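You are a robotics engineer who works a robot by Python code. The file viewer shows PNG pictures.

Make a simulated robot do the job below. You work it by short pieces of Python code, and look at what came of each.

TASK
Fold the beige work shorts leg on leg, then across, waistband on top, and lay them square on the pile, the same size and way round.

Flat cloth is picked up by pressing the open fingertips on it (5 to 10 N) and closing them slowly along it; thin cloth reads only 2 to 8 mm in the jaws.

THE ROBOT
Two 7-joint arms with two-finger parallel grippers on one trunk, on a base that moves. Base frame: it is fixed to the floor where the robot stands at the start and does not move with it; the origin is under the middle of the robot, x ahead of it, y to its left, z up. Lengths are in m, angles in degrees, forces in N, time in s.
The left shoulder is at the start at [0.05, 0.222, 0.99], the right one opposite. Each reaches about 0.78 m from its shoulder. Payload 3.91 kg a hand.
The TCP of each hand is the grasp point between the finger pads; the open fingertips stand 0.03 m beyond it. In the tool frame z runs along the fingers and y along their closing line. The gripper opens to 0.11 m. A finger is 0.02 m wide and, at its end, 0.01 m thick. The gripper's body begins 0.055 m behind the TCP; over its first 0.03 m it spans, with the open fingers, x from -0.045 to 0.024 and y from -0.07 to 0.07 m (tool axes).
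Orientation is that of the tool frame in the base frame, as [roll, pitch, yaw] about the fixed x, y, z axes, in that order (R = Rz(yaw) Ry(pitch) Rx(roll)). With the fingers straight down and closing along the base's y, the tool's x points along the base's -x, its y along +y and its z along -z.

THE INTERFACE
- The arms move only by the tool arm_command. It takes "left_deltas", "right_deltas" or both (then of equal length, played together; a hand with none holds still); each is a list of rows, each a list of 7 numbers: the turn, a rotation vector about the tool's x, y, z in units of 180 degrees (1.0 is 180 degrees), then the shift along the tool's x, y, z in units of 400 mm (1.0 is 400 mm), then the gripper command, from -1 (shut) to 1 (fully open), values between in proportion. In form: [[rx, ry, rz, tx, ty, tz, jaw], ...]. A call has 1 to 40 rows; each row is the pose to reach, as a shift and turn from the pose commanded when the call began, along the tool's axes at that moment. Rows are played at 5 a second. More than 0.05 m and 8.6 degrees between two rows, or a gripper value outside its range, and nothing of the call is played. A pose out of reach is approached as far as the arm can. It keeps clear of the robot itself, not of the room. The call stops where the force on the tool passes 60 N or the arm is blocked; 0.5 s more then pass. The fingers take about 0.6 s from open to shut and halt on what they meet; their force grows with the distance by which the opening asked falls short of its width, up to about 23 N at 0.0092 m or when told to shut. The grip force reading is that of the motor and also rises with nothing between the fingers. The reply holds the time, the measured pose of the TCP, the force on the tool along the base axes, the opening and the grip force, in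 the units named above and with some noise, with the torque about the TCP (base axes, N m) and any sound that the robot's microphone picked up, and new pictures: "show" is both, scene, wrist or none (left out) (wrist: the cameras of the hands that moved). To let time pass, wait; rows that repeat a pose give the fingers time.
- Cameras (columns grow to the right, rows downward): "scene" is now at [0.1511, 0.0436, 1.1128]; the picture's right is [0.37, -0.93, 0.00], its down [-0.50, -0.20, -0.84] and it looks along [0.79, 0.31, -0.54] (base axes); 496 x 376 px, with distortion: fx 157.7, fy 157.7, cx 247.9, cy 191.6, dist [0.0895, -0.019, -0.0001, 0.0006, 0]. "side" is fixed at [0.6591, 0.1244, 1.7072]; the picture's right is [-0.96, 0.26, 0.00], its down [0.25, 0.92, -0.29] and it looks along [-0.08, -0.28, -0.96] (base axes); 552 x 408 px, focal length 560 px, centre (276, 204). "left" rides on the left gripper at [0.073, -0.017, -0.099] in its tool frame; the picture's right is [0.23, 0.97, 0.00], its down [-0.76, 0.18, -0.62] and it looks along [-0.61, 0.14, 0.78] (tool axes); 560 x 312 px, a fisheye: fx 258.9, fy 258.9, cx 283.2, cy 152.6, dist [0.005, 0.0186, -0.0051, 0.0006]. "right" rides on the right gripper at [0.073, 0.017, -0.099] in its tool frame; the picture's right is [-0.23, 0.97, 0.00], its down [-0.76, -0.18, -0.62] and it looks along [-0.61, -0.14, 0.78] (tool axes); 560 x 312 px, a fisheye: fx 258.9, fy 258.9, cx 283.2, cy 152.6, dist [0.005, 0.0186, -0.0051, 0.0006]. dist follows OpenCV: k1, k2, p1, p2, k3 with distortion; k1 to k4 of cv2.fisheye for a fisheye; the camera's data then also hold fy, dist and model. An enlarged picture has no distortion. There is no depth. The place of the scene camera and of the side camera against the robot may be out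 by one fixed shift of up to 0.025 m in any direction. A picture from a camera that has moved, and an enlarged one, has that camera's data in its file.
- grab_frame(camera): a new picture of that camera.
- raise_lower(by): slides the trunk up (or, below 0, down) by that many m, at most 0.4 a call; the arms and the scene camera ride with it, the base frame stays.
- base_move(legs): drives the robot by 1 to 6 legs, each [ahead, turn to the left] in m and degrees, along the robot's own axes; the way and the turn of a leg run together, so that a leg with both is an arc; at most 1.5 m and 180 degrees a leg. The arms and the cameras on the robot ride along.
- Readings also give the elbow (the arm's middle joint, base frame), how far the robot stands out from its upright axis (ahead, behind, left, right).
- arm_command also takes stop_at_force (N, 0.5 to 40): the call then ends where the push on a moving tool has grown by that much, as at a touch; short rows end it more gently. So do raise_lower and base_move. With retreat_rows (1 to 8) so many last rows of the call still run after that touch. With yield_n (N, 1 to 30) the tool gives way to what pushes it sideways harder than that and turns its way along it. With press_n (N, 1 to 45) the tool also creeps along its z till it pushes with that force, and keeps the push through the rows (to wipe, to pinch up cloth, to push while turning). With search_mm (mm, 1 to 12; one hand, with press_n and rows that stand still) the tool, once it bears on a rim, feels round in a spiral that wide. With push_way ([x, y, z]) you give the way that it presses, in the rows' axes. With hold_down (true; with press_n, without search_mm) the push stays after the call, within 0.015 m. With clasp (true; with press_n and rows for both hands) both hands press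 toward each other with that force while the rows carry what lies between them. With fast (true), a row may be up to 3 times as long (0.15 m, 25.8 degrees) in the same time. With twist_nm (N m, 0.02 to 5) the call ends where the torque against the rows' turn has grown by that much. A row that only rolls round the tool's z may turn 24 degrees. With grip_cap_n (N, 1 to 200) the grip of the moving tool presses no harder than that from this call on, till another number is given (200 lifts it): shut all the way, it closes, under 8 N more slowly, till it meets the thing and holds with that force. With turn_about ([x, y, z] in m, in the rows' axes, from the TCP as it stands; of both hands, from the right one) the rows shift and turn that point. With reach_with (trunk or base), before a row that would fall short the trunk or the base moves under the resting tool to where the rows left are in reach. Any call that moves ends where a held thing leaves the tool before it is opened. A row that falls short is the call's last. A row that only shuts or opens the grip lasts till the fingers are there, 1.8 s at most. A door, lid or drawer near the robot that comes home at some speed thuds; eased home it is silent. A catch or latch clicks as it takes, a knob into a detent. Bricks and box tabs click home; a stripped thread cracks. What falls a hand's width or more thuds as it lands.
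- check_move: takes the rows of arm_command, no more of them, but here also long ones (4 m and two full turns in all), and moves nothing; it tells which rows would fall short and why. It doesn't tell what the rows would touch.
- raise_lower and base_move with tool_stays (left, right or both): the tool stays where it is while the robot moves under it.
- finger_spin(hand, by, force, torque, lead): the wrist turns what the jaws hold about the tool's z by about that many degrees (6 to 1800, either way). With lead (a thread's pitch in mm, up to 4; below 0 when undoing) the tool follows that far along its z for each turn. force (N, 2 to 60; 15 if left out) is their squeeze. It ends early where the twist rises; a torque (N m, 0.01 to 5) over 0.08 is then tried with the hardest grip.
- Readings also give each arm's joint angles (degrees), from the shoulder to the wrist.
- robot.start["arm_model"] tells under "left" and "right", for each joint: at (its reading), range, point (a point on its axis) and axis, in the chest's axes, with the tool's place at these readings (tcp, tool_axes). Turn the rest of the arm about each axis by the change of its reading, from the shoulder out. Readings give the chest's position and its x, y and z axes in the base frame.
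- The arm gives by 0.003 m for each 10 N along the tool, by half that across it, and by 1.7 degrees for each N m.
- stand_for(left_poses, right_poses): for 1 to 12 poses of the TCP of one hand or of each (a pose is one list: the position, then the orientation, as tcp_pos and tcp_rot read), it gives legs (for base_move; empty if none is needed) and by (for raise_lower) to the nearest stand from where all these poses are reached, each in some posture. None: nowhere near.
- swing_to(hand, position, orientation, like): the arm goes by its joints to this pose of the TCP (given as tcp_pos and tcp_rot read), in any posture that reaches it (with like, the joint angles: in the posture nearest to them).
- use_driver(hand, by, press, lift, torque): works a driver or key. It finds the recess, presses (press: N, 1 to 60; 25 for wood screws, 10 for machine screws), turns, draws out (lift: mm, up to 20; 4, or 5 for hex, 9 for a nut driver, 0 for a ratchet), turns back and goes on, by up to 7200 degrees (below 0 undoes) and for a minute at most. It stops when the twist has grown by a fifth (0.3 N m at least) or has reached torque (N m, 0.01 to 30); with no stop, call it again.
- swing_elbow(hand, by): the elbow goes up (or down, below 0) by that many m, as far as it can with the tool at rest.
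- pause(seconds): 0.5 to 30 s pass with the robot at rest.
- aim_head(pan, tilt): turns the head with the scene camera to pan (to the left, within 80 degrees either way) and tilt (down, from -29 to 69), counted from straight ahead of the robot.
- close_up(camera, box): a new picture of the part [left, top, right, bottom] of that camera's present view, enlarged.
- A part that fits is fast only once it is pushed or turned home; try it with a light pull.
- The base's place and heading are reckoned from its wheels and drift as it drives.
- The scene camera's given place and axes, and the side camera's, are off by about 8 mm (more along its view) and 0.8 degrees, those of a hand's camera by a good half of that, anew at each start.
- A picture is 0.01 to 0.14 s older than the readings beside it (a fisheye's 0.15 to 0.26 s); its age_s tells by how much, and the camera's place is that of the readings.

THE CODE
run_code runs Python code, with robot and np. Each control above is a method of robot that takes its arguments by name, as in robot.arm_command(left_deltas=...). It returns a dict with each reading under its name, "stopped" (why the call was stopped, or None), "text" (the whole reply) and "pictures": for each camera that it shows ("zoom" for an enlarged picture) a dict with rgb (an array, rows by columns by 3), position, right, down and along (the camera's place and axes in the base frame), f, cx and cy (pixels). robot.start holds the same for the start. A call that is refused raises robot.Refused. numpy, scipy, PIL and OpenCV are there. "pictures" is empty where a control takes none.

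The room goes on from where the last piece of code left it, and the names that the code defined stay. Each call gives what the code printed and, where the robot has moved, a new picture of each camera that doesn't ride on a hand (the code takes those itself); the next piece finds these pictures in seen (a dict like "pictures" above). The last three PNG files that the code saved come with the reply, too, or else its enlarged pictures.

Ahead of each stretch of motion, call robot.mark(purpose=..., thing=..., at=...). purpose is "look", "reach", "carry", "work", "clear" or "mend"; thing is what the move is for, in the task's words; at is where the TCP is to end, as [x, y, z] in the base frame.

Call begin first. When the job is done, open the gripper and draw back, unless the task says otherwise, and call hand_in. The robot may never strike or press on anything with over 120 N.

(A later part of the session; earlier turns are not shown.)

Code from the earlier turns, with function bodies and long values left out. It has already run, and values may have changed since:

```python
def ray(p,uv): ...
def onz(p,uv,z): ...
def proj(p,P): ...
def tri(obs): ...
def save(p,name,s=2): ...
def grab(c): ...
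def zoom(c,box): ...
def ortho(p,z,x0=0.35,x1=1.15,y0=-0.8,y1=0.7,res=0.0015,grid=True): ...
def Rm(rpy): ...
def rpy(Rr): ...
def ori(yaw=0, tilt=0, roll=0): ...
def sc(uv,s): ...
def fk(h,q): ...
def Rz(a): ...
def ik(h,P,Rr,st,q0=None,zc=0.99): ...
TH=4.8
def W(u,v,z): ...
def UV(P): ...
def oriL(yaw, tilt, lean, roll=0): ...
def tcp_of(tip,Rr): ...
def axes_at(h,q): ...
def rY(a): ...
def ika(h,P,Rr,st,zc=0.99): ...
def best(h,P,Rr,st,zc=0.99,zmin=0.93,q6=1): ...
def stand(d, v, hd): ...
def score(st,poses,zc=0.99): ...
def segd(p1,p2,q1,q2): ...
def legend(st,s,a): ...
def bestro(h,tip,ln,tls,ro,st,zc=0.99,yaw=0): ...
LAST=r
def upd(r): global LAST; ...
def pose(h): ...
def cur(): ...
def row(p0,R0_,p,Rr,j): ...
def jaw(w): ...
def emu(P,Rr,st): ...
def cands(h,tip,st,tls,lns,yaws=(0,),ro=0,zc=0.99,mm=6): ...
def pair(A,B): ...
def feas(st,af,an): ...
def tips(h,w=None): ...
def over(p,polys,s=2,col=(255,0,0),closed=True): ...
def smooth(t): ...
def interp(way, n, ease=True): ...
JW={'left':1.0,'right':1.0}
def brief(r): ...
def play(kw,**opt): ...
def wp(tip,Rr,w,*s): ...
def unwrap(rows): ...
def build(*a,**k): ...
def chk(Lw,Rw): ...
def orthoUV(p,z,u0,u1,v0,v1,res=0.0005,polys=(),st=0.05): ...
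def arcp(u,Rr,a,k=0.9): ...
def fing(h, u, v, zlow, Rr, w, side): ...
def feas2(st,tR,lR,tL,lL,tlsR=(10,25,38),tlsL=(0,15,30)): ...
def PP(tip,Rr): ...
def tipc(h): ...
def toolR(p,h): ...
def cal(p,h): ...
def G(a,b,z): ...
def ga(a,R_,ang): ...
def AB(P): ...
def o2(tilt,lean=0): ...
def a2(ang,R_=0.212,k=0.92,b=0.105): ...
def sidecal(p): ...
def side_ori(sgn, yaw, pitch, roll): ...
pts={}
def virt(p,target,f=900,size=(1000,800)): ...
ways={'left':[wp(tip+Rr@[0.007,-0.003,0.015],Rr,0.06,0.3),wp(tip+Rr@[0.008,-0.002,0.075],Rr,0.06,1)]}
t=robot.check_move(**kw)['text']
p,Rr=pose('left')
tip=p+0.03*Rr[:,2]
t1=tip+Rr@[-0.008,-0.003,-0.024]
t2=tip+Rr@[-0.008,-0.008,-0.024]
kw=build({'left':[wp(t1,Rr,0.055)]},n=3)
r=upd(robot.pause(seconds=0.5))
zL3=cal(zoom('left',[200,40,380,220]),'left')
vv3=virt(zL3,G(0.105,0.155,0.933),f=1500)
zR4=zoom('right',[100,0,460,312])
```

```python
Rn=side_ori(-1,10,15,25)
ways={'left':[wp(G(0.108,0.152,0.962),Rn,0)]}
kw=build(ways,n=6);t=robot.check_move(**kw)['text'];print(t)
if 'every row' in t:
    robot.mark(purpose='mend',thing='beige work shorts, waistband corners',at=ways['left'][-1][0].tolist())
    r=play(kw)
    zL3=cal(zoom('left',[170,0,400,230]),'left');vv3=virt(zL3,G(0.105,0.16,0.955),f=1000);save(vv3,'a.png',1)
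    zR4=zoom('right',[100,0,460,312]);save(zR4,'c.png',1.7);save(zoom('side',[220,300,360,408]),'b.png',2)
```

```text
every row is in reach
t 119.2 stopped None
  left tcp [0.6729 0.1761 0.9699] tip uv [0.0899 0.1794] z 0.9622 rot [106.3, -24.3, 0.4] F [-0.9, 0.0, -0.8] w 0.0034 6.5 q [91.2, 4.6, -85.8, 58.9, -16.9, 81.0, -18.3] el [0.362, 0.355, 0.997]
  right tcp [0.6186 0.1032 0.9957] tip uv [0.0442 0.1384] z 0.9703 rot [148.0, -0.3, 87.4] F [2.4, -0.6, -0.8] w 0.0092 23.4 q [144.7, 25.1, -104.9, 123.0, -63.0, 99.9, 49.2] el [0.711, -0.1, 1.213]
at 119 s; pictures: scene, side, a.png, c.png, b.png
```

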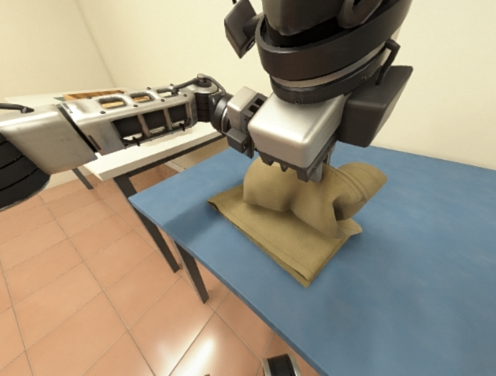

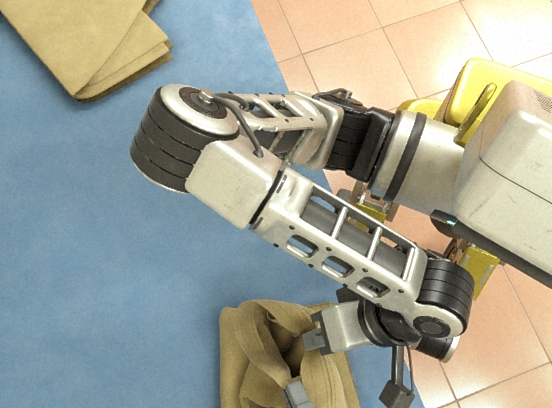

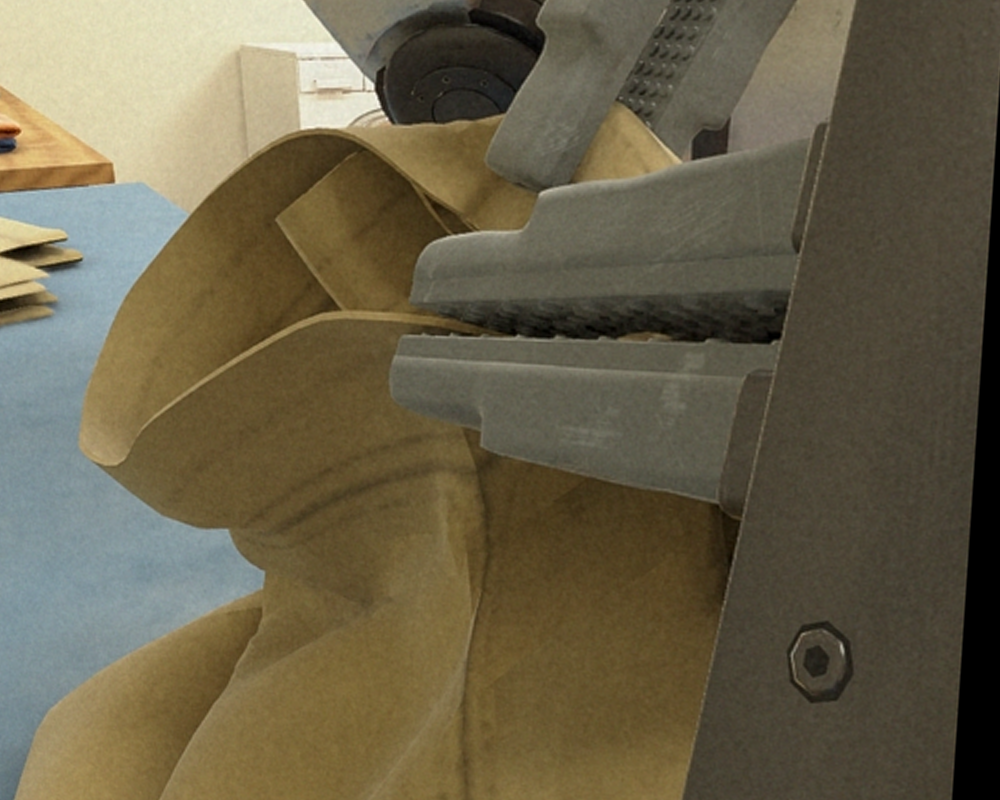

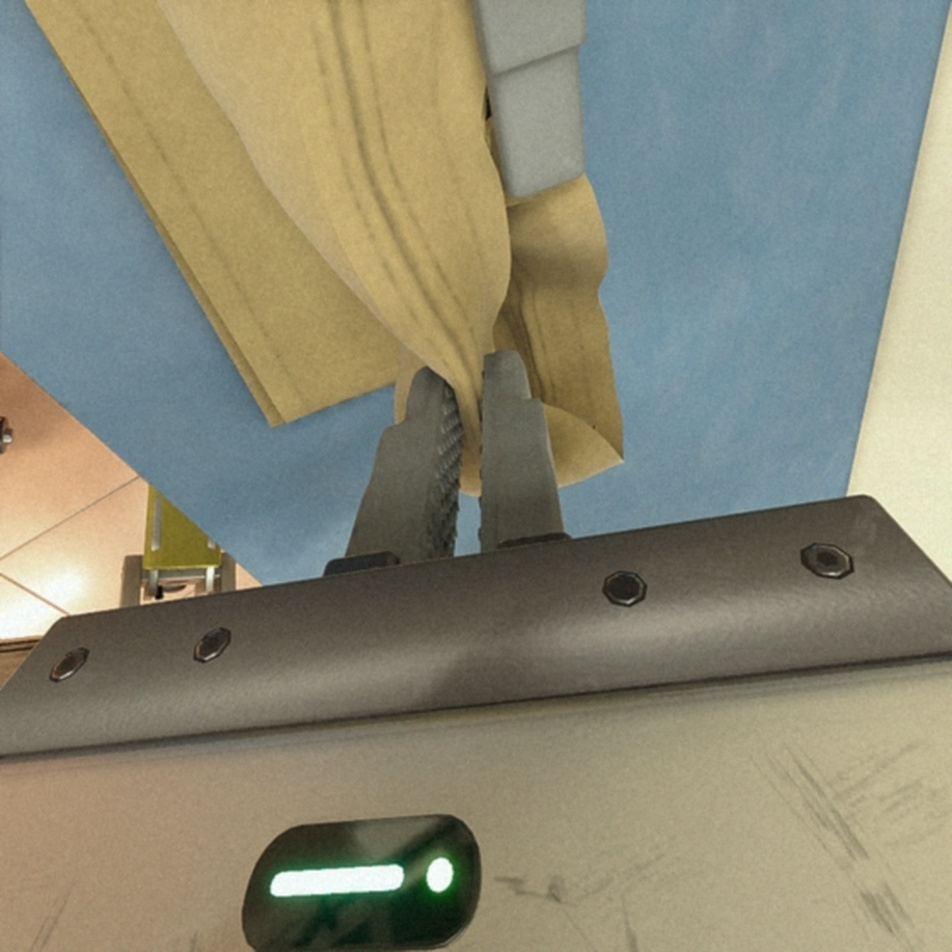

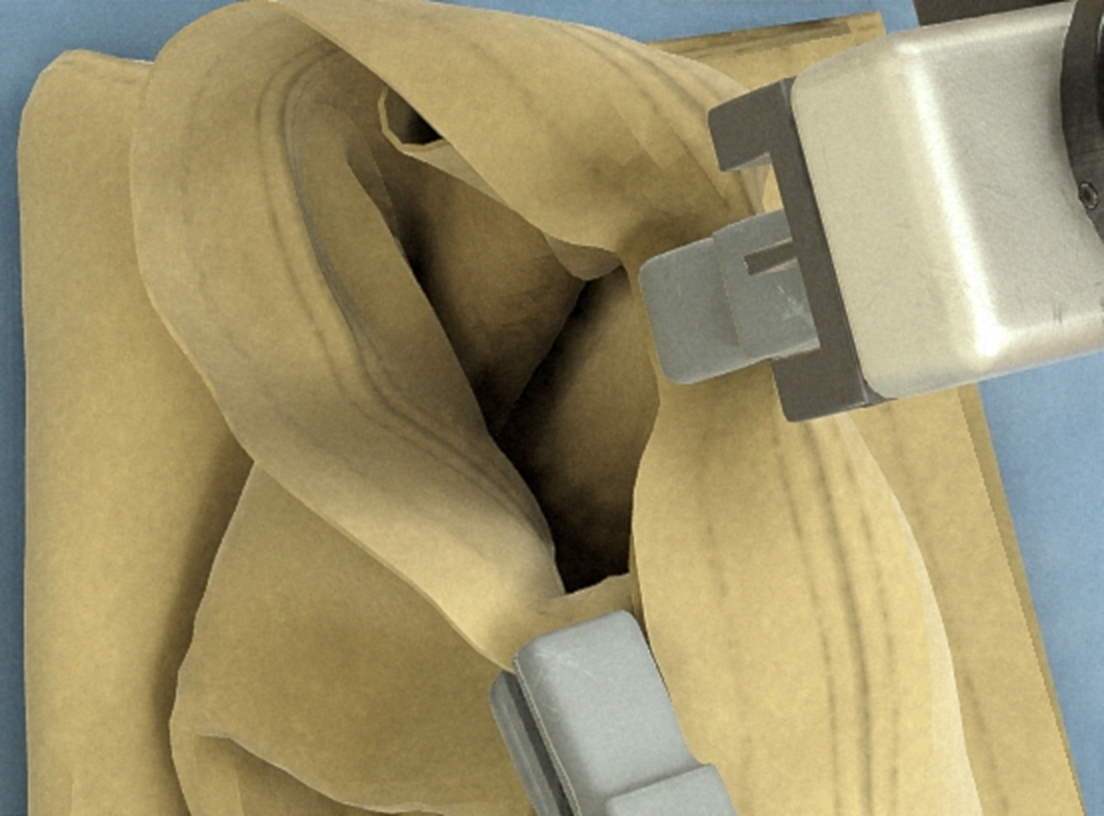

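```python
save(zoom('right',[30,0,530,312]),'a.png',2)
save(zoom('left',[255,130,325,200]),'b.png',1.5)
save(zoom('scene',[225,135,305,215]),'c.png',2)
```

```text
at 119 s; pictures: a.png, b.png, c.png
```

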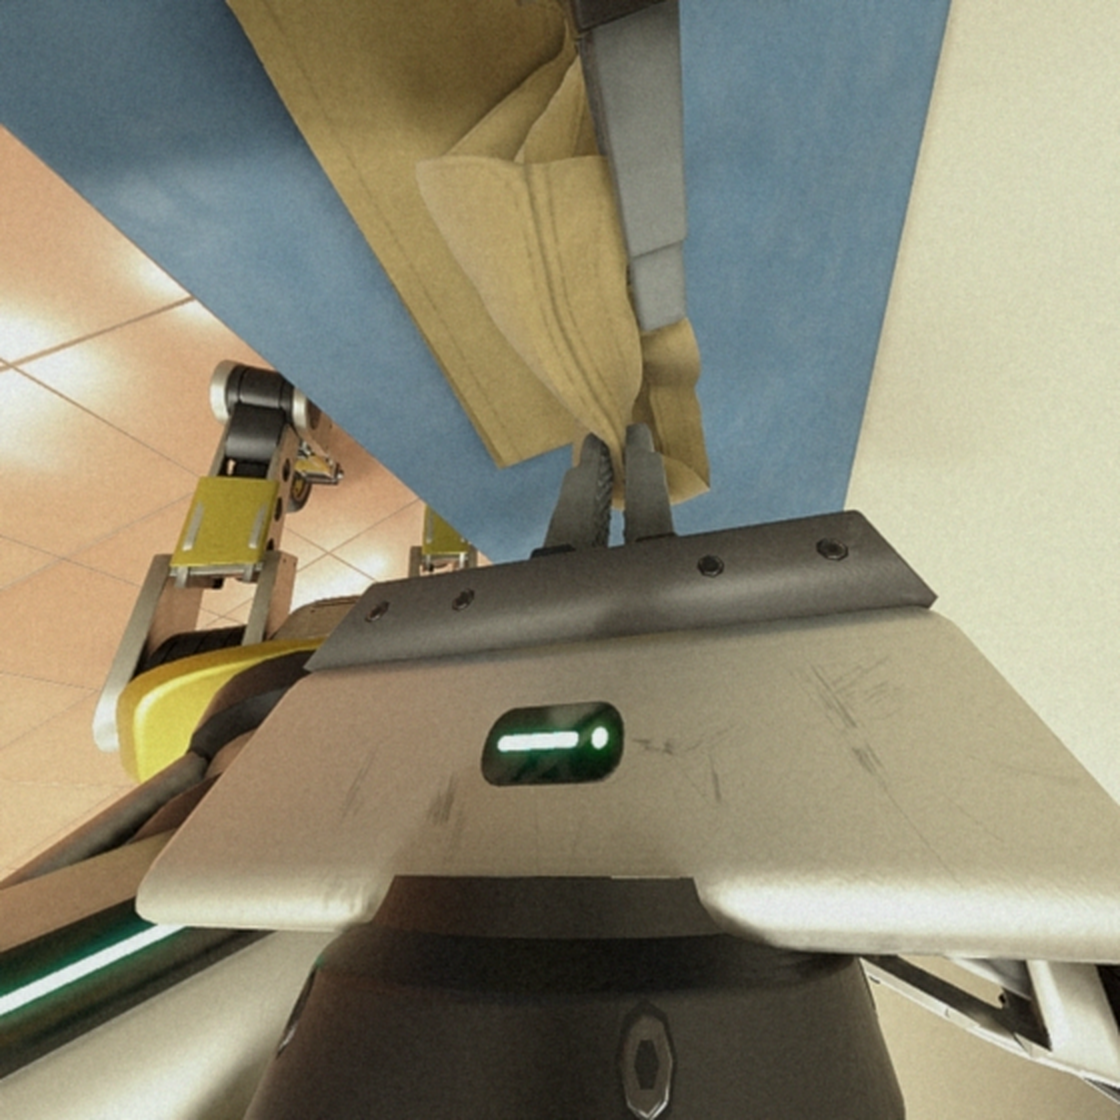

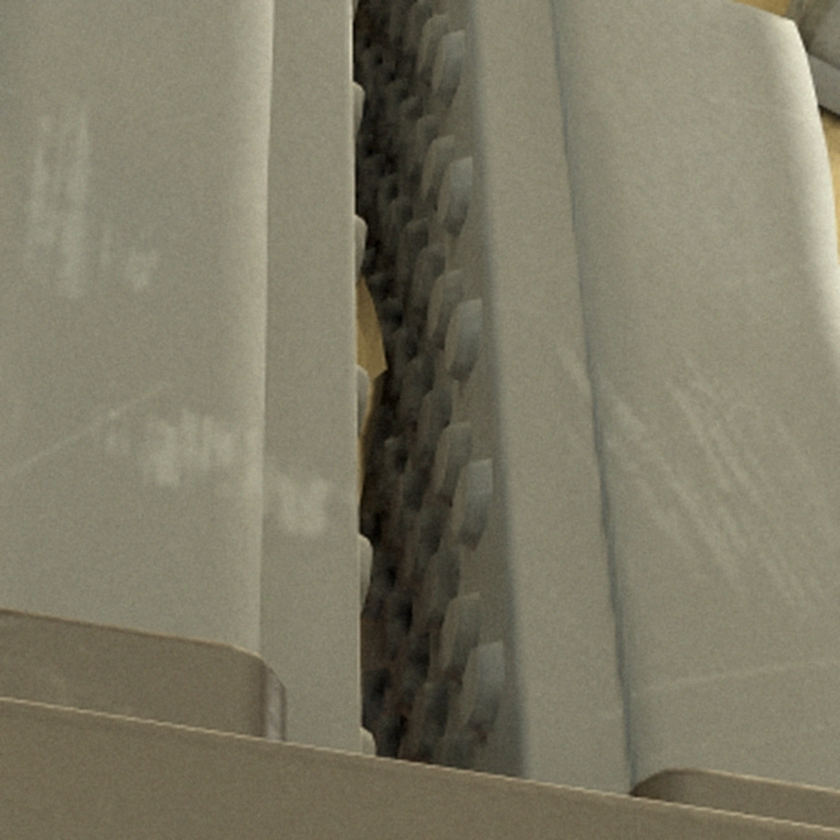

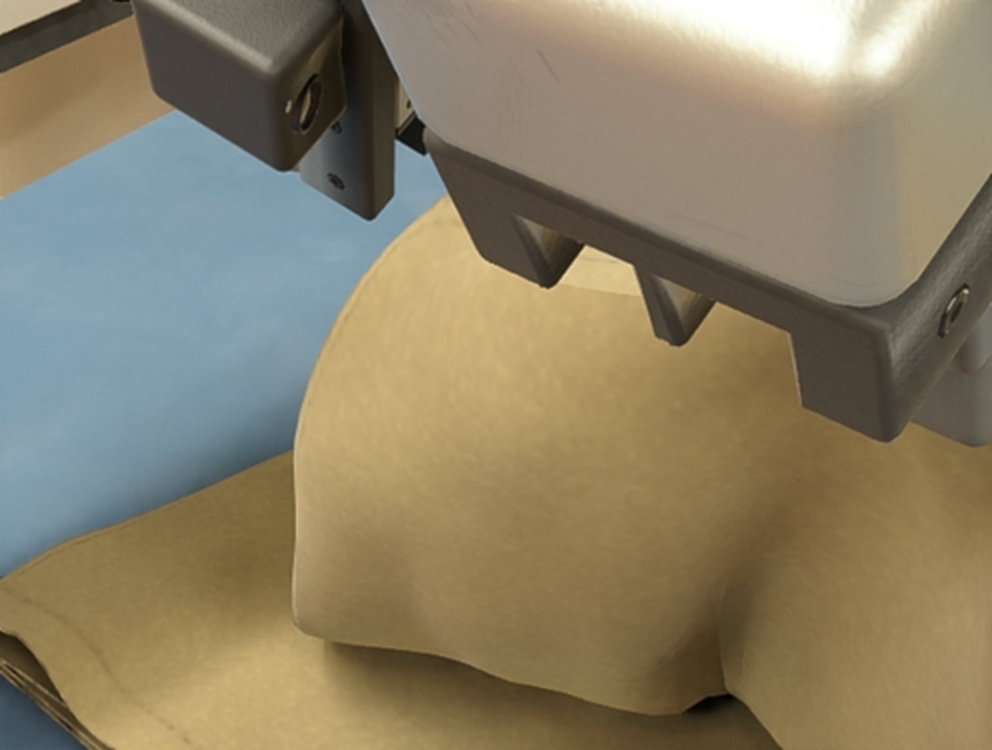

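```python
robot.mark(purpose='mend',thing='beige work shorts, waistband corners',at=LAST['left_tcp_pos'])
r=play({'left_deltas':[[0,0,0,0,0,0,-1]]},grip_cap_n=200)
c=cur();s5=legend(c,-0.11,-50);print(UV([s5[0],s5[1],0]),s5[2]-TH)
RLa=side_ori(-1,8,22,85)
waysR=[wp(G(0.066,0.10,0.985),o2(30,0),0.035,0.12),wp(G(0.07,0.07,1.02),o2(24,-8),0.05,0.35),wp(G(0.09,-0.07,1.03),side_ori(1,20,60,90),0.07,1)]
pL,rL=pose('left')
waysL=[(pL,rL,-1,0.35),wp(G(0.125,0.16,1.0),side_ori(-1,8,20,60),0,0.7),wp(G(0.14,0.165,1.035),RLa,0,1)]
JW['right']=jaw(0.03)
kw=build({'right':waysR,'left':waysL});JW['right']=-1
kw['right_deltas']=[[0,0,0,0,0,0,jaw(0.03)]]+kw['right_deltas'];kw['left_deltas']=[[0,0,0,0,0,0,-1]]+kw['left_deltas']
print(len(kw['left_deltas']),robot.check_move(**kw)['text'])
for st_ in (c,legend(c,-0.055,-25),s5): print(best('left',tcp_of(G(0.14,0.165,1.035),RLa),RLa,st_))
for nm,tip,o in [('L end',G(-0.055,0.16,0.825),side_ori(-1,-8,38,160)),]:print(nm,best('left',tcp_of(tip,o),o,s5,zmin=0.86))
for r0 in (0,180):
  for nm,tip,o in [('R grasp',G(0.1,0.05,0.93),side_ori(1,10,35,60+r0)),('R apex',G(0.14,0.03,1.04),side_ori(1,10,30,90+r0)),('R end',G(-0.05,0.03,0.825),side_ori(1,-8,38,160+r0))]:print(nm,r0,best('right',tcp_of(tip,o),o,s5,zmin=0.86))
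```

```text
t 119.4 stopped None
  left tcp [0.6729 0.1761 0.9699] tip uv [0.0899 0.1794] z 0.9623 rot [106.2, -24.3, 0.4] F [-0.7, 0.2, -0.7] w 0.0034 5.8 q [91.2, 4.6, -85.8, 58.9, -16.9, 81.0, -18.3] el [0.362, 0.355, 0.997]
  right tcp [0.6186 0.1032 0.9957] tip uv [0.0442 0.1384] z 0.9703 rot [148.0, -0.3, 87.4] F [2.4, -0.6, -0.8] w 0.0092 22.8 q [144.7, 25.1, -104.9, 123.0, -63.0, 99.9, 49.2] el [0.711, -0.1, 1.213]
[-0.38028048 -0.03547566] -3.6999999999999984
16 every row is in reach
(np.float64(10.722617231762882), array([104., -12., -90.,  26., -12., 100., -77.]), array([0.42, 0.28, 1.06]))
(np.float64(28.717080565965375), array([ 113.,   27., -110.,   56.,   -0.,   86.,  -79.]), array([0.4 , 0.35, 1.09]))
(np.float64(30.965493384601643), array([ 117.,   62., -105.,   70.,  -15.,   84.,  -70.]), array([0.41, 0.37, 1.06]))
L end (np.float64(17.76979899533103), array([  -5.,   67.,   15.,  114.,  -55.,   96., -143.]), array([0.28, 0.39, 0.88]))
R grasp 0 (np.float64(30.609733991103724), array([ 120.,   17., -113.,  101.,  -58.,   19.,   24.]), array([ 0.54, -0.39,  1.13]))
R apex 0 (np.float64(42.66254809127889), array([ 120.,   22., -100.,   89.,  -46.,   34.,  -19.]), array([ 0.53, -0.42,  1.13]))
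R end 0 (np.float64(8.641644395198568), array([ 123.,   11., -126.,  123.,  -39.,   -2., -104.]), array([ 0.54, -0.37,  1.14]))
R grasp 180 (np.float64(29.41348612853932), array([  97.,   21.,  -85.,  101.,  -89.,   41., -143.]), array([ 0.56, -0.41,  1.02]))
R apex 180 (np.float64(29.925167258446578), array([ 132.,   18., -117.,   89.,  -15.,   28.,  139.]), array([ 0.5 , -0.4 ,  1.18]))
R end 180 (np.float64(8.641644395198568), array([ 123.,   11., -126.,  123.,  -39.,   -2.,   76.]), array([ 0.54, -0.37,  1.14]))
at 119 s; pictures: scene, side
```

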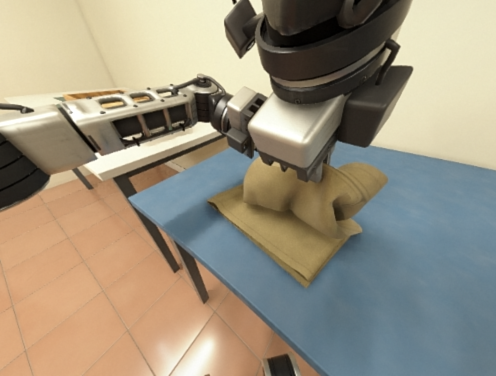

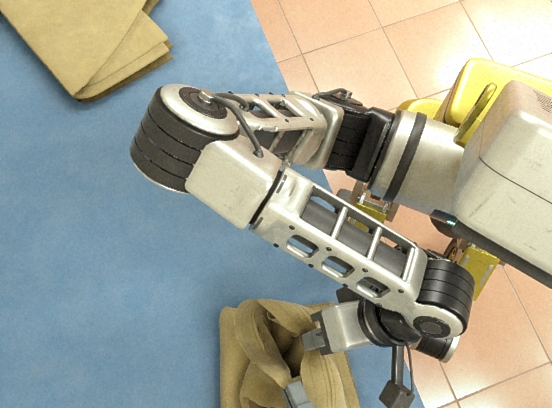

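```python
robot.mark(purpose='mend',thing='beige work shorts, waistband',at=waysL[-1][0].tolist())
r=play(kw)
zL3=cal(zoom('left',[100,0,460,260]),'left');save(virt(zL3,G(0.13,0.08,0.96),f=650),'a.png',1)
zR4=zoom('right',[60,0,500,312]);save(zR4,'b.png',1.7);zz=zoom('scene',[180,60,440,295]);save(zz,'c.png',2)
```

```text
t 123.6 stopped None
  left tcp [0.707  0.1869 1.0467] tip uv [0.1237 0.1885] z 1.0354 rot [168.0, -67.3, -71.9] F [-1.2, -0.3, -0.8] w 0.0034 5.5 q [100.8, -14.5, -74.5, 22.5, -27.6, 103.1, -74.5] el [0.424, 0.277, 1.049]
  right tcp [ 0.6412 -0.0867  1.0559] tip uv [ 0.0421 -0.0376] z 1.0299 rot [179.8, -30.0, 67.1] F [2.0, -0.4, -0.5] w 0.0704 0.1 q [154.3, 84.0, -73.4, 138.6, -41.3, 111.0, 54.5] el [0.762, -0.331, 1.038]
at 125 s; pictures: scene, side, a.png, b.png, c.png
```

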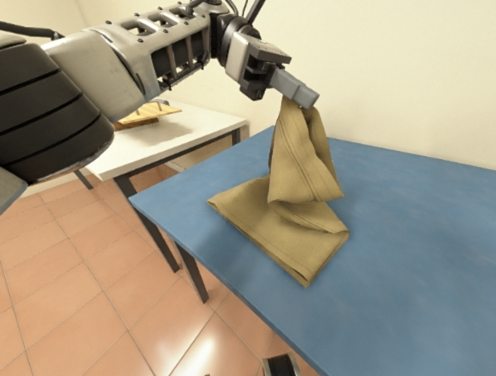

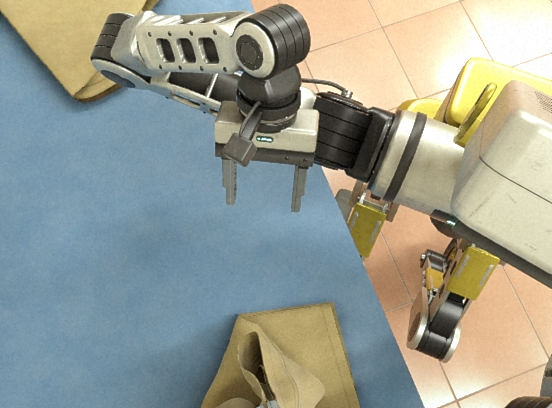

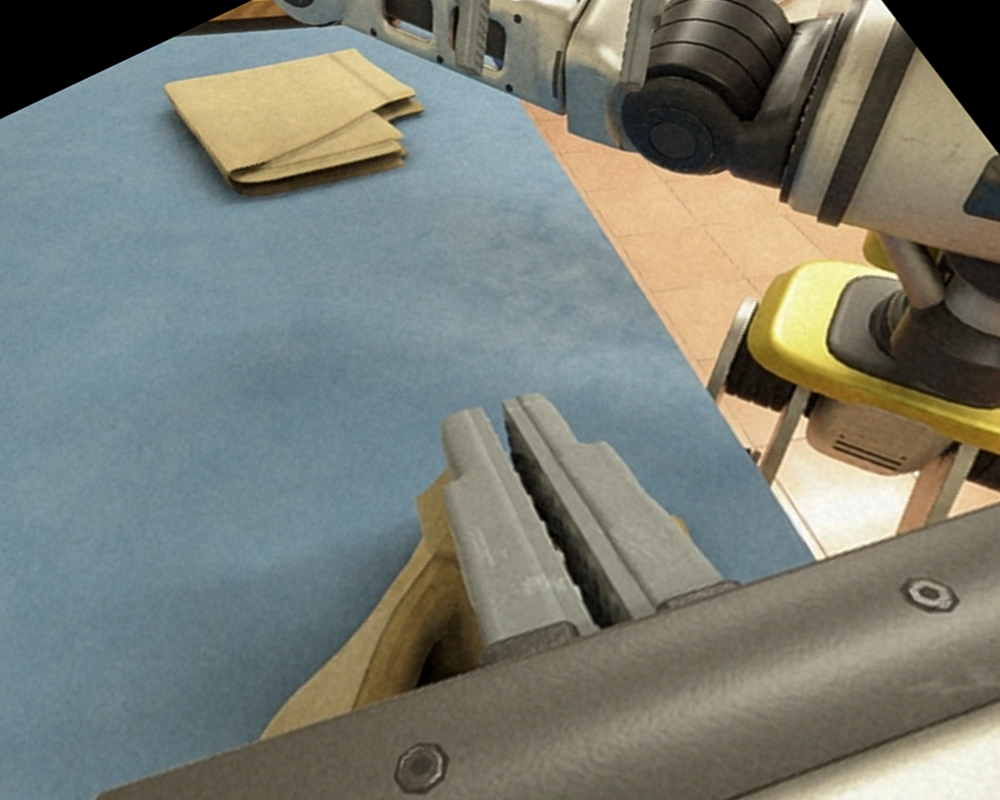

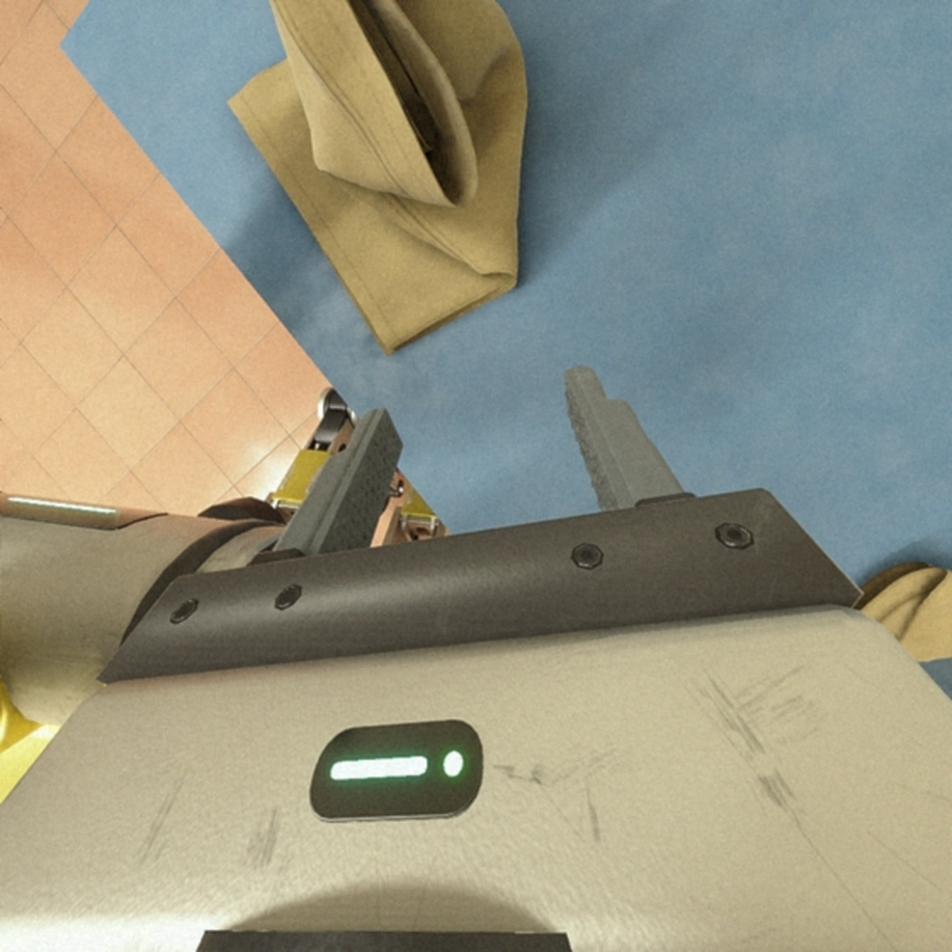

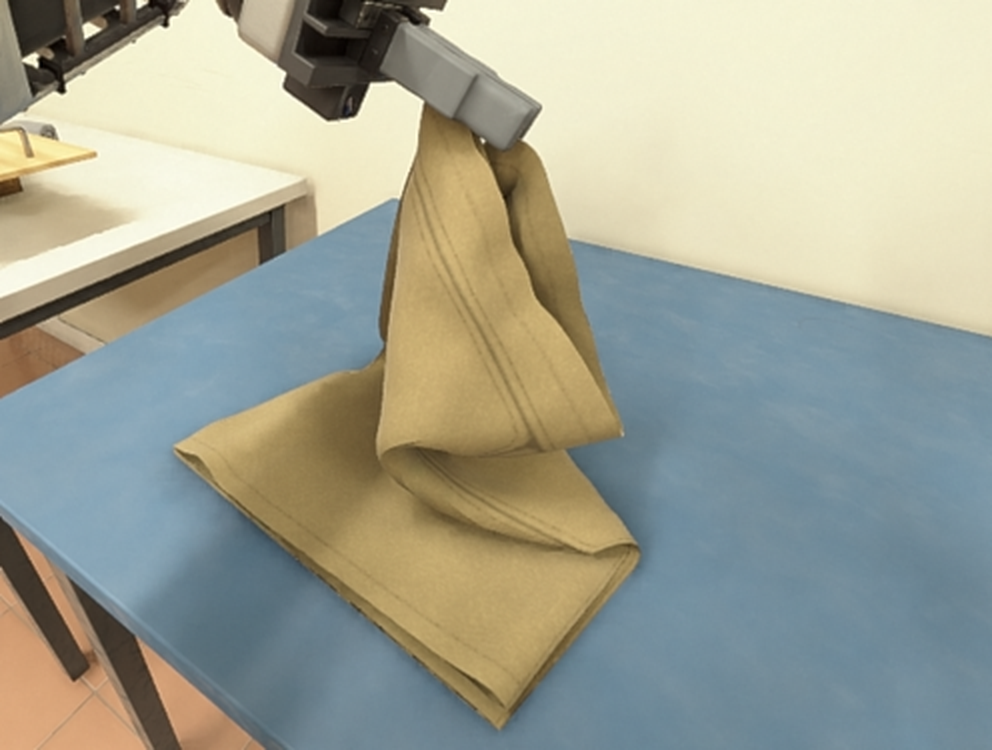

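```python
c=cur();s5=legend(c,-0.14,-48);print(UV([s5[0],s5[1],0]),s5[2]-TH)
p,Rr=pose('left')
print([round(best('left',p,Rr,legend(c,-0.14*t,-48*t))[0]) for t in (0,0.2,0.4,0.6,0.8,1)])
zzA=zz;zRA=cal(zR4,'right');DA=grab('side')
robot.mark(purpose='mend',thing='beige work shorts, waistband',at=LAST['left_tcp_pos'])
r=upd(robot.base_move(legs=[[-0.14,-48]],tool_stays='left'));brief(r);c=cur();print(c,UV([c[0],c[1],0]))
save(zoom('side',[170,270,390,408]),'a.png',2);S5=grab('scene');save(S5,'b.png',2)
```

```text
[-0.40679857 -0.04845747] -1.6999999999999984
[10, 20, 23, 24, 25, 25]
t 132.8 stopped None
  left tcp [0.708  0.1911 1.0459] tip uv [0.1252 0.1926] z 1.0347 rot [167.6, -67.5, -71.2] F [-0.3, 1.2, -0.3] w 0.0034 5.8 q [97.8, 52.2, -75.2, 54.8, -30.4, 93.7, -65.0] el [0.42, 0.34, 1.022]
  right tcp [ 0.3945 -0.3761  1.0561] tip uv [-0.2204 -0.3149] z 1.0301 rot [179.9, -30.1, 19.2] F [0.1, -1.1, -1.3] w 0.0704 0.0 q [153.5, 84.2, -72.4, 138.7, -41.3, 111.1, 54.5] el [0.294, -0.63, 1.037]
(0.2016, -0.1188, 3.3) [-0.40567323 -0.04601552]
at 133 s; pictures: scene, side, a.png, b.png
```

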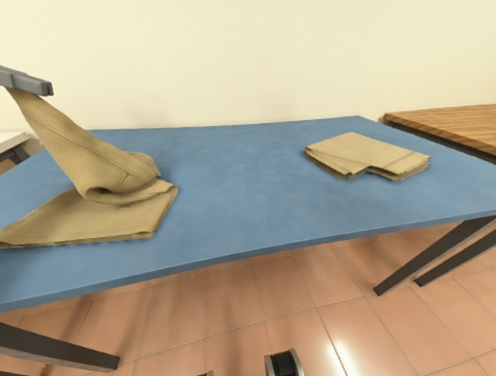

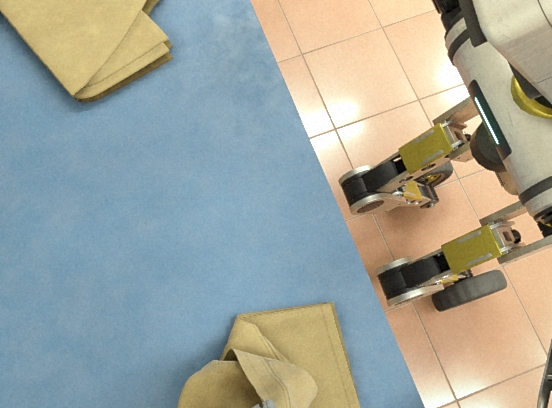

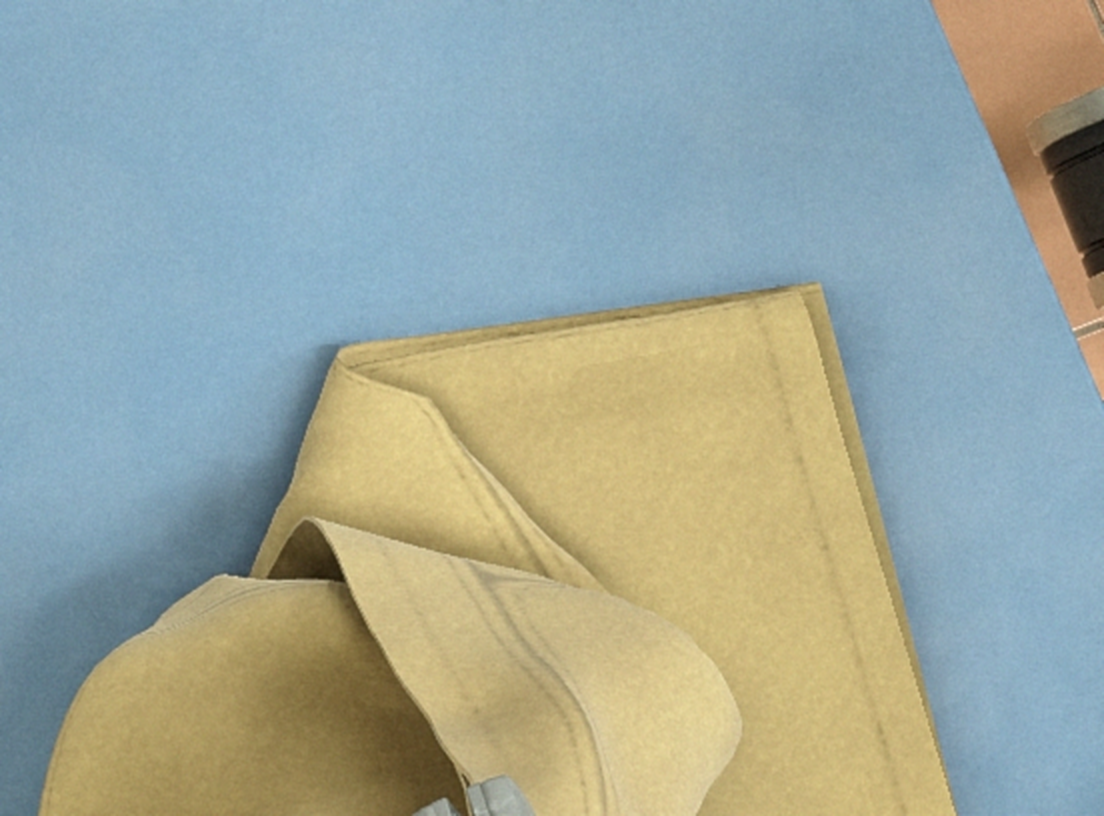

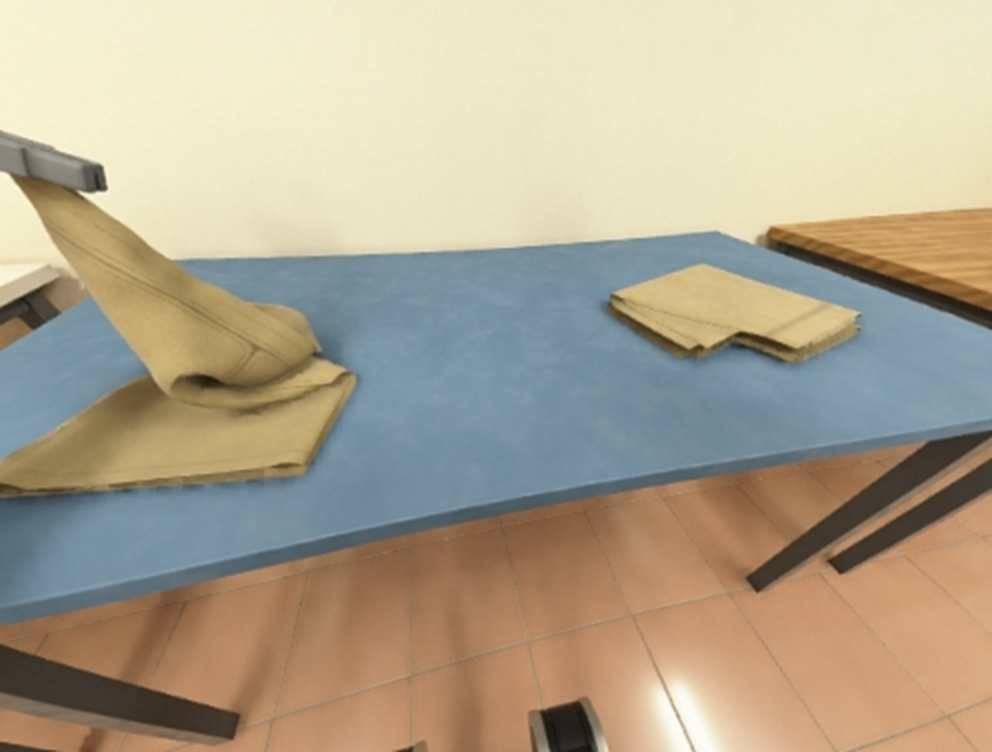

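```python
robot.mark(purpose='look',thing='beige work shorts',at=LAST['left_tcp_pos'])
r=upd(robot.aim_head(pan=18,tilt=40));brief(r)
zz=zoom('scene',[80,50,330,260]);save(zz,'a.png',2)
zL=zoom('left',[0,0,560,312]);save(zL,'b.png',2)
zS=zoom('side',[160,280,370,408]);save(zS,'c.png',2)
```

```text
t 134.5 stopped None
  left tcp [0.7081 0.1905 1.0458] tip uv [0.1252 0.192 ] z 1.0346 rot [167.5, -67.5, -71.2] F [-0.2, 1.4, -0.3] w 0.0034 5.9 q [97.7, 52.1, -75.2, 54.8, -30.4, 93.8, -65.0] el [0.42, 0.34, 1.022]
  right tcp [ 0.3945 -0.3763  1.056 ] tip uv [-0.2204 -0.3151] z 1.0300 rot [179.9, -30.1, 19.2] F [0.1, -1.2, -1.3] w 0.0704 0.0 q [153.5, 84.2, -72.4, 138.7, -41.3, 111.1, 54.5] el [0.294, -0.63, 1.037]
at 135 s; pictures: scene, side, a.png, b.png, c.png
```

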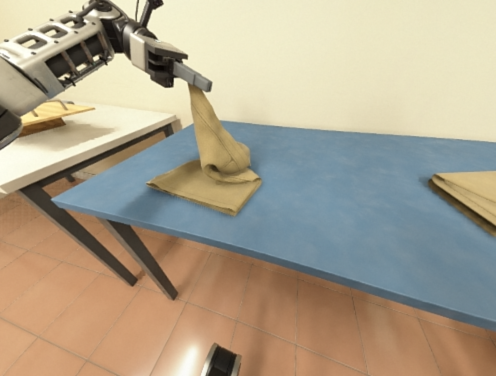

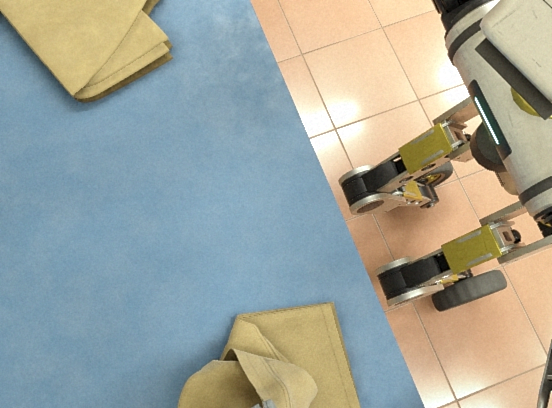

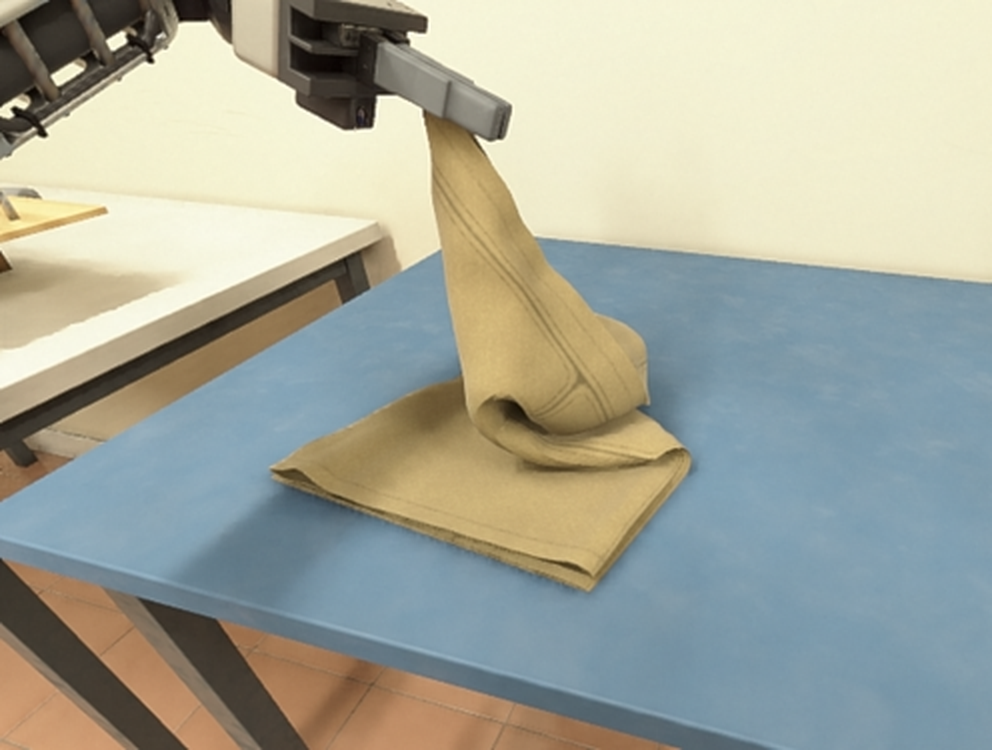

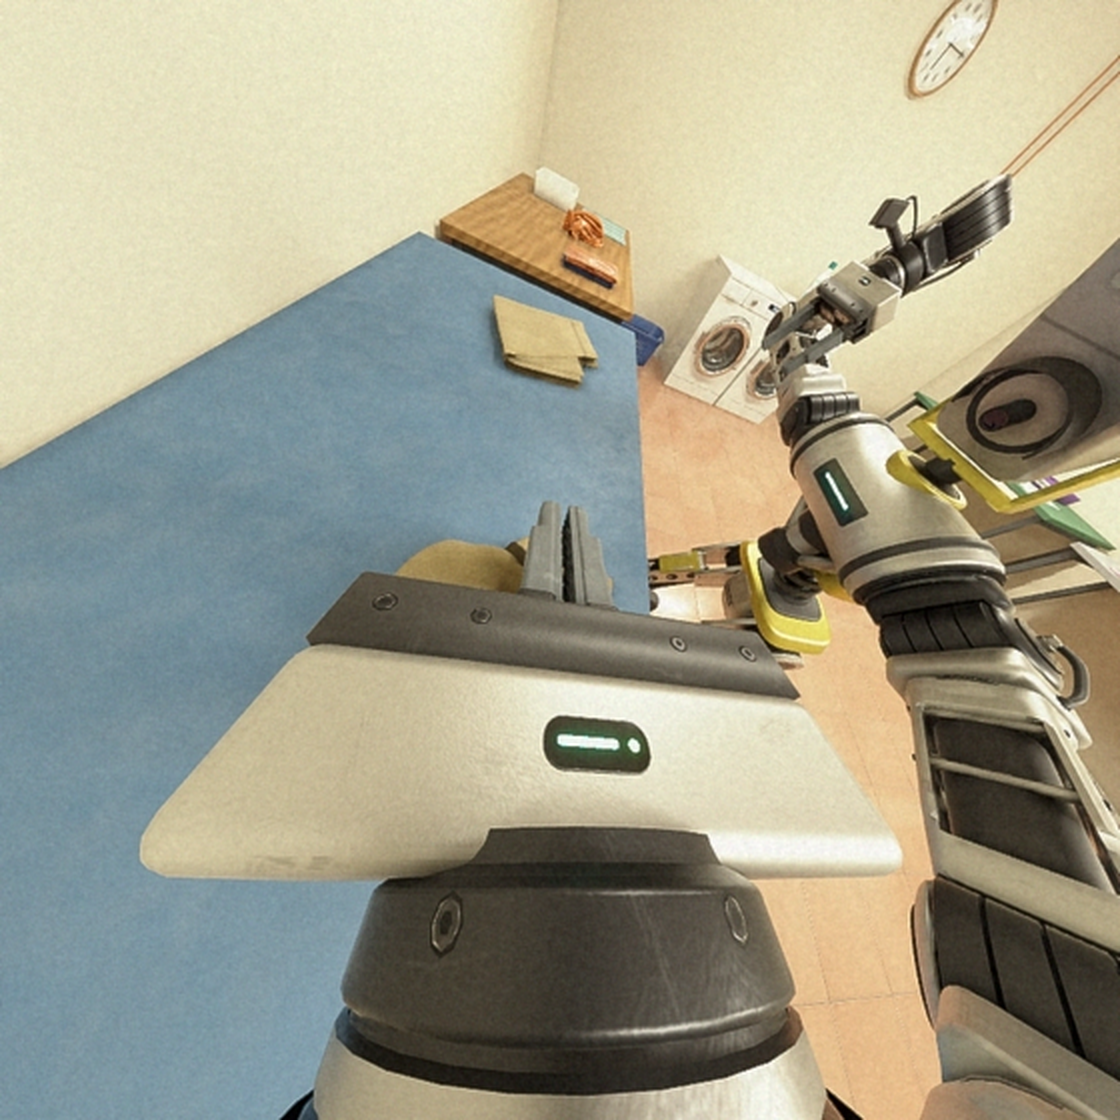

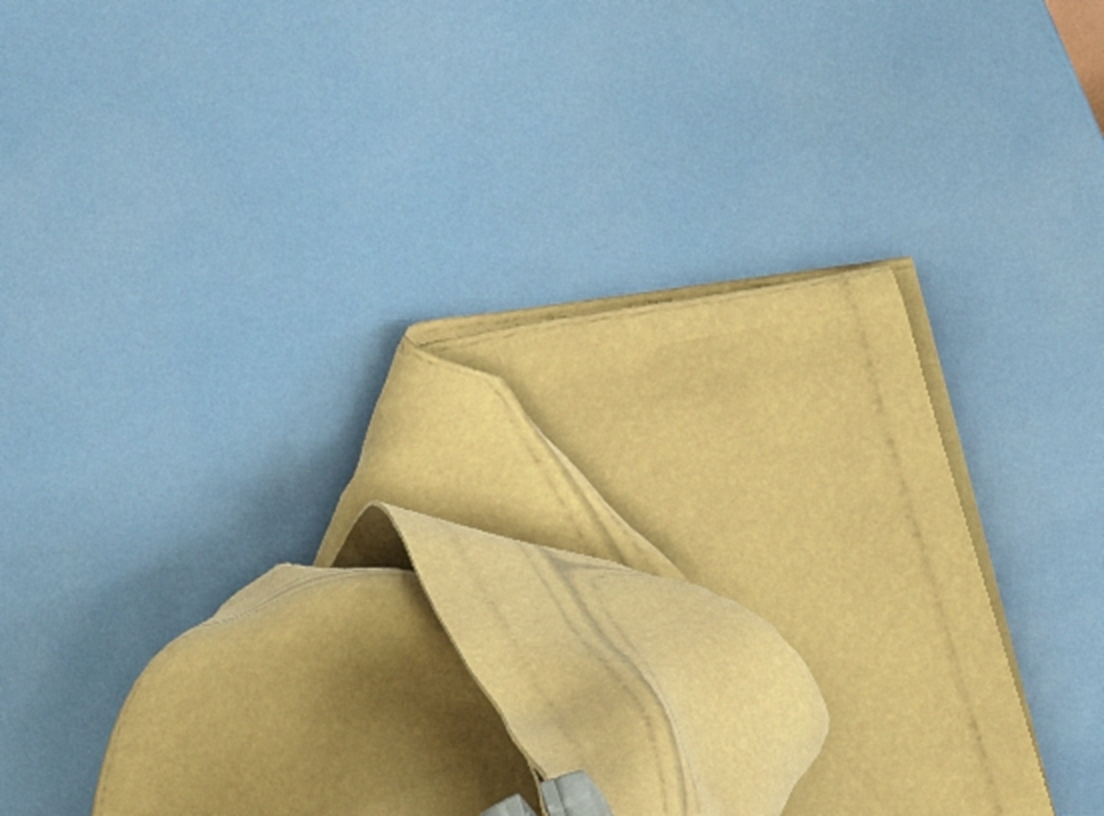

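```python
X,e=tri([(sidecal(zS),sc((912,259),2)),(zz,sc((591,590),2))]);print('hem inner',AB(X).round(3),X[2].round(3),e)
for n,a,b in [('crease corner',(378,503),(649,403)),('crease at band',(545,552),(606,420)),('crotch fold',(410,328),(691,455)),('left tip',(585,772),(510,105))]:
    X,e=tri([(sidecal(zS),sc(a,2)),(zz,sc(b,2))]);pts[n]=X;print(n,AB(X).round(3),X[2].round(3),e)
print([ (AB(t).round(3).tolist(),t[:,2].round(3)) for t in tips('left')])
```

```text
hem inner [0.001 0.046] 0.812 [0.0034, 0.0034]
crease corner [0.17  0.081] 0.848 [0.0052, 0.0052]
crease at band [0.128 0.102] 0.85 [0.0078, 0.0078]
crotch fold [0.152 0.034] 0.822 [0.0031, 0.0031]
left tip [0.126 0.155] 1.052 [0.0071, 0.0071]
[([[0.141, 0.172], [0.144, 0.165], [0.154, 0.167], [0.151, 0.174]], array([1.025, 1.044, 1.043, 1.024])), ([[0.138, 0.172], [0.141, 0.165], [0.131, 0.163], [0.128, 0.17]], array([1.025, 1.044, 1.045, 1.026]))]
at 135 s; pictures: none, as the robot has not moved
```

```python
RRv=side_ori(1,10,40,30)
ways={'right':[wp(G(0.02,-0.18,1.0),side_ori(1,40,52,65),0.07,0.55),wp(G(0.19,-0.03,0.93),RRv,0.07,1)]}
kw=build(ways);t=robot.check_move(**kw)['text'];print(len(kw['right_deltas']),t)
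if 'every row' in t:
    robot.mark(purpose='mend',thing='beige work shorts, waistband',at=ways['right'][-1][0].tolist())
    r=play(kw)
    zR=cal(zoom('right',[40,0,520,312]),'right');save(zR,'b.png',1.7)
    zR2=cal(zoom('right',[120,0,440,230]),'right');vr=virt(zR2,G(0.19,0.12,0.87),f=900);save(vr,'a.png',1)
```

```text
14 every row is in reach
t 137.8 stopped None
  left tcp [0.708  0.1906 1.0459] tip uv [0.1251 0.1921] z 1.0347 rot [167.6, -67.5, -71.3] F [-0.9, 1.1, -0.7] w 0.0034 6.4 q [97.7, 52.1, -75.2, 54.9, -30.4, 93.7, -65.1] el [0.42, 0.34, 1.022]
  right tcp [ 0.7441 -0.0597  0.9485] tip uv [ 0.1467 -0.0107] z 0.9291 rot [-134.3, -22.3, 7.7] F [0.8, -0.5, -0.4] w 0.0704 0.0 q [98.3, 25.3, -87.4, 78.9, -64.2, 51.1, 34.4] el [0.542, -0.431, 1.032]
at 138 s; pictures: scene, side, b.png, a.png
```

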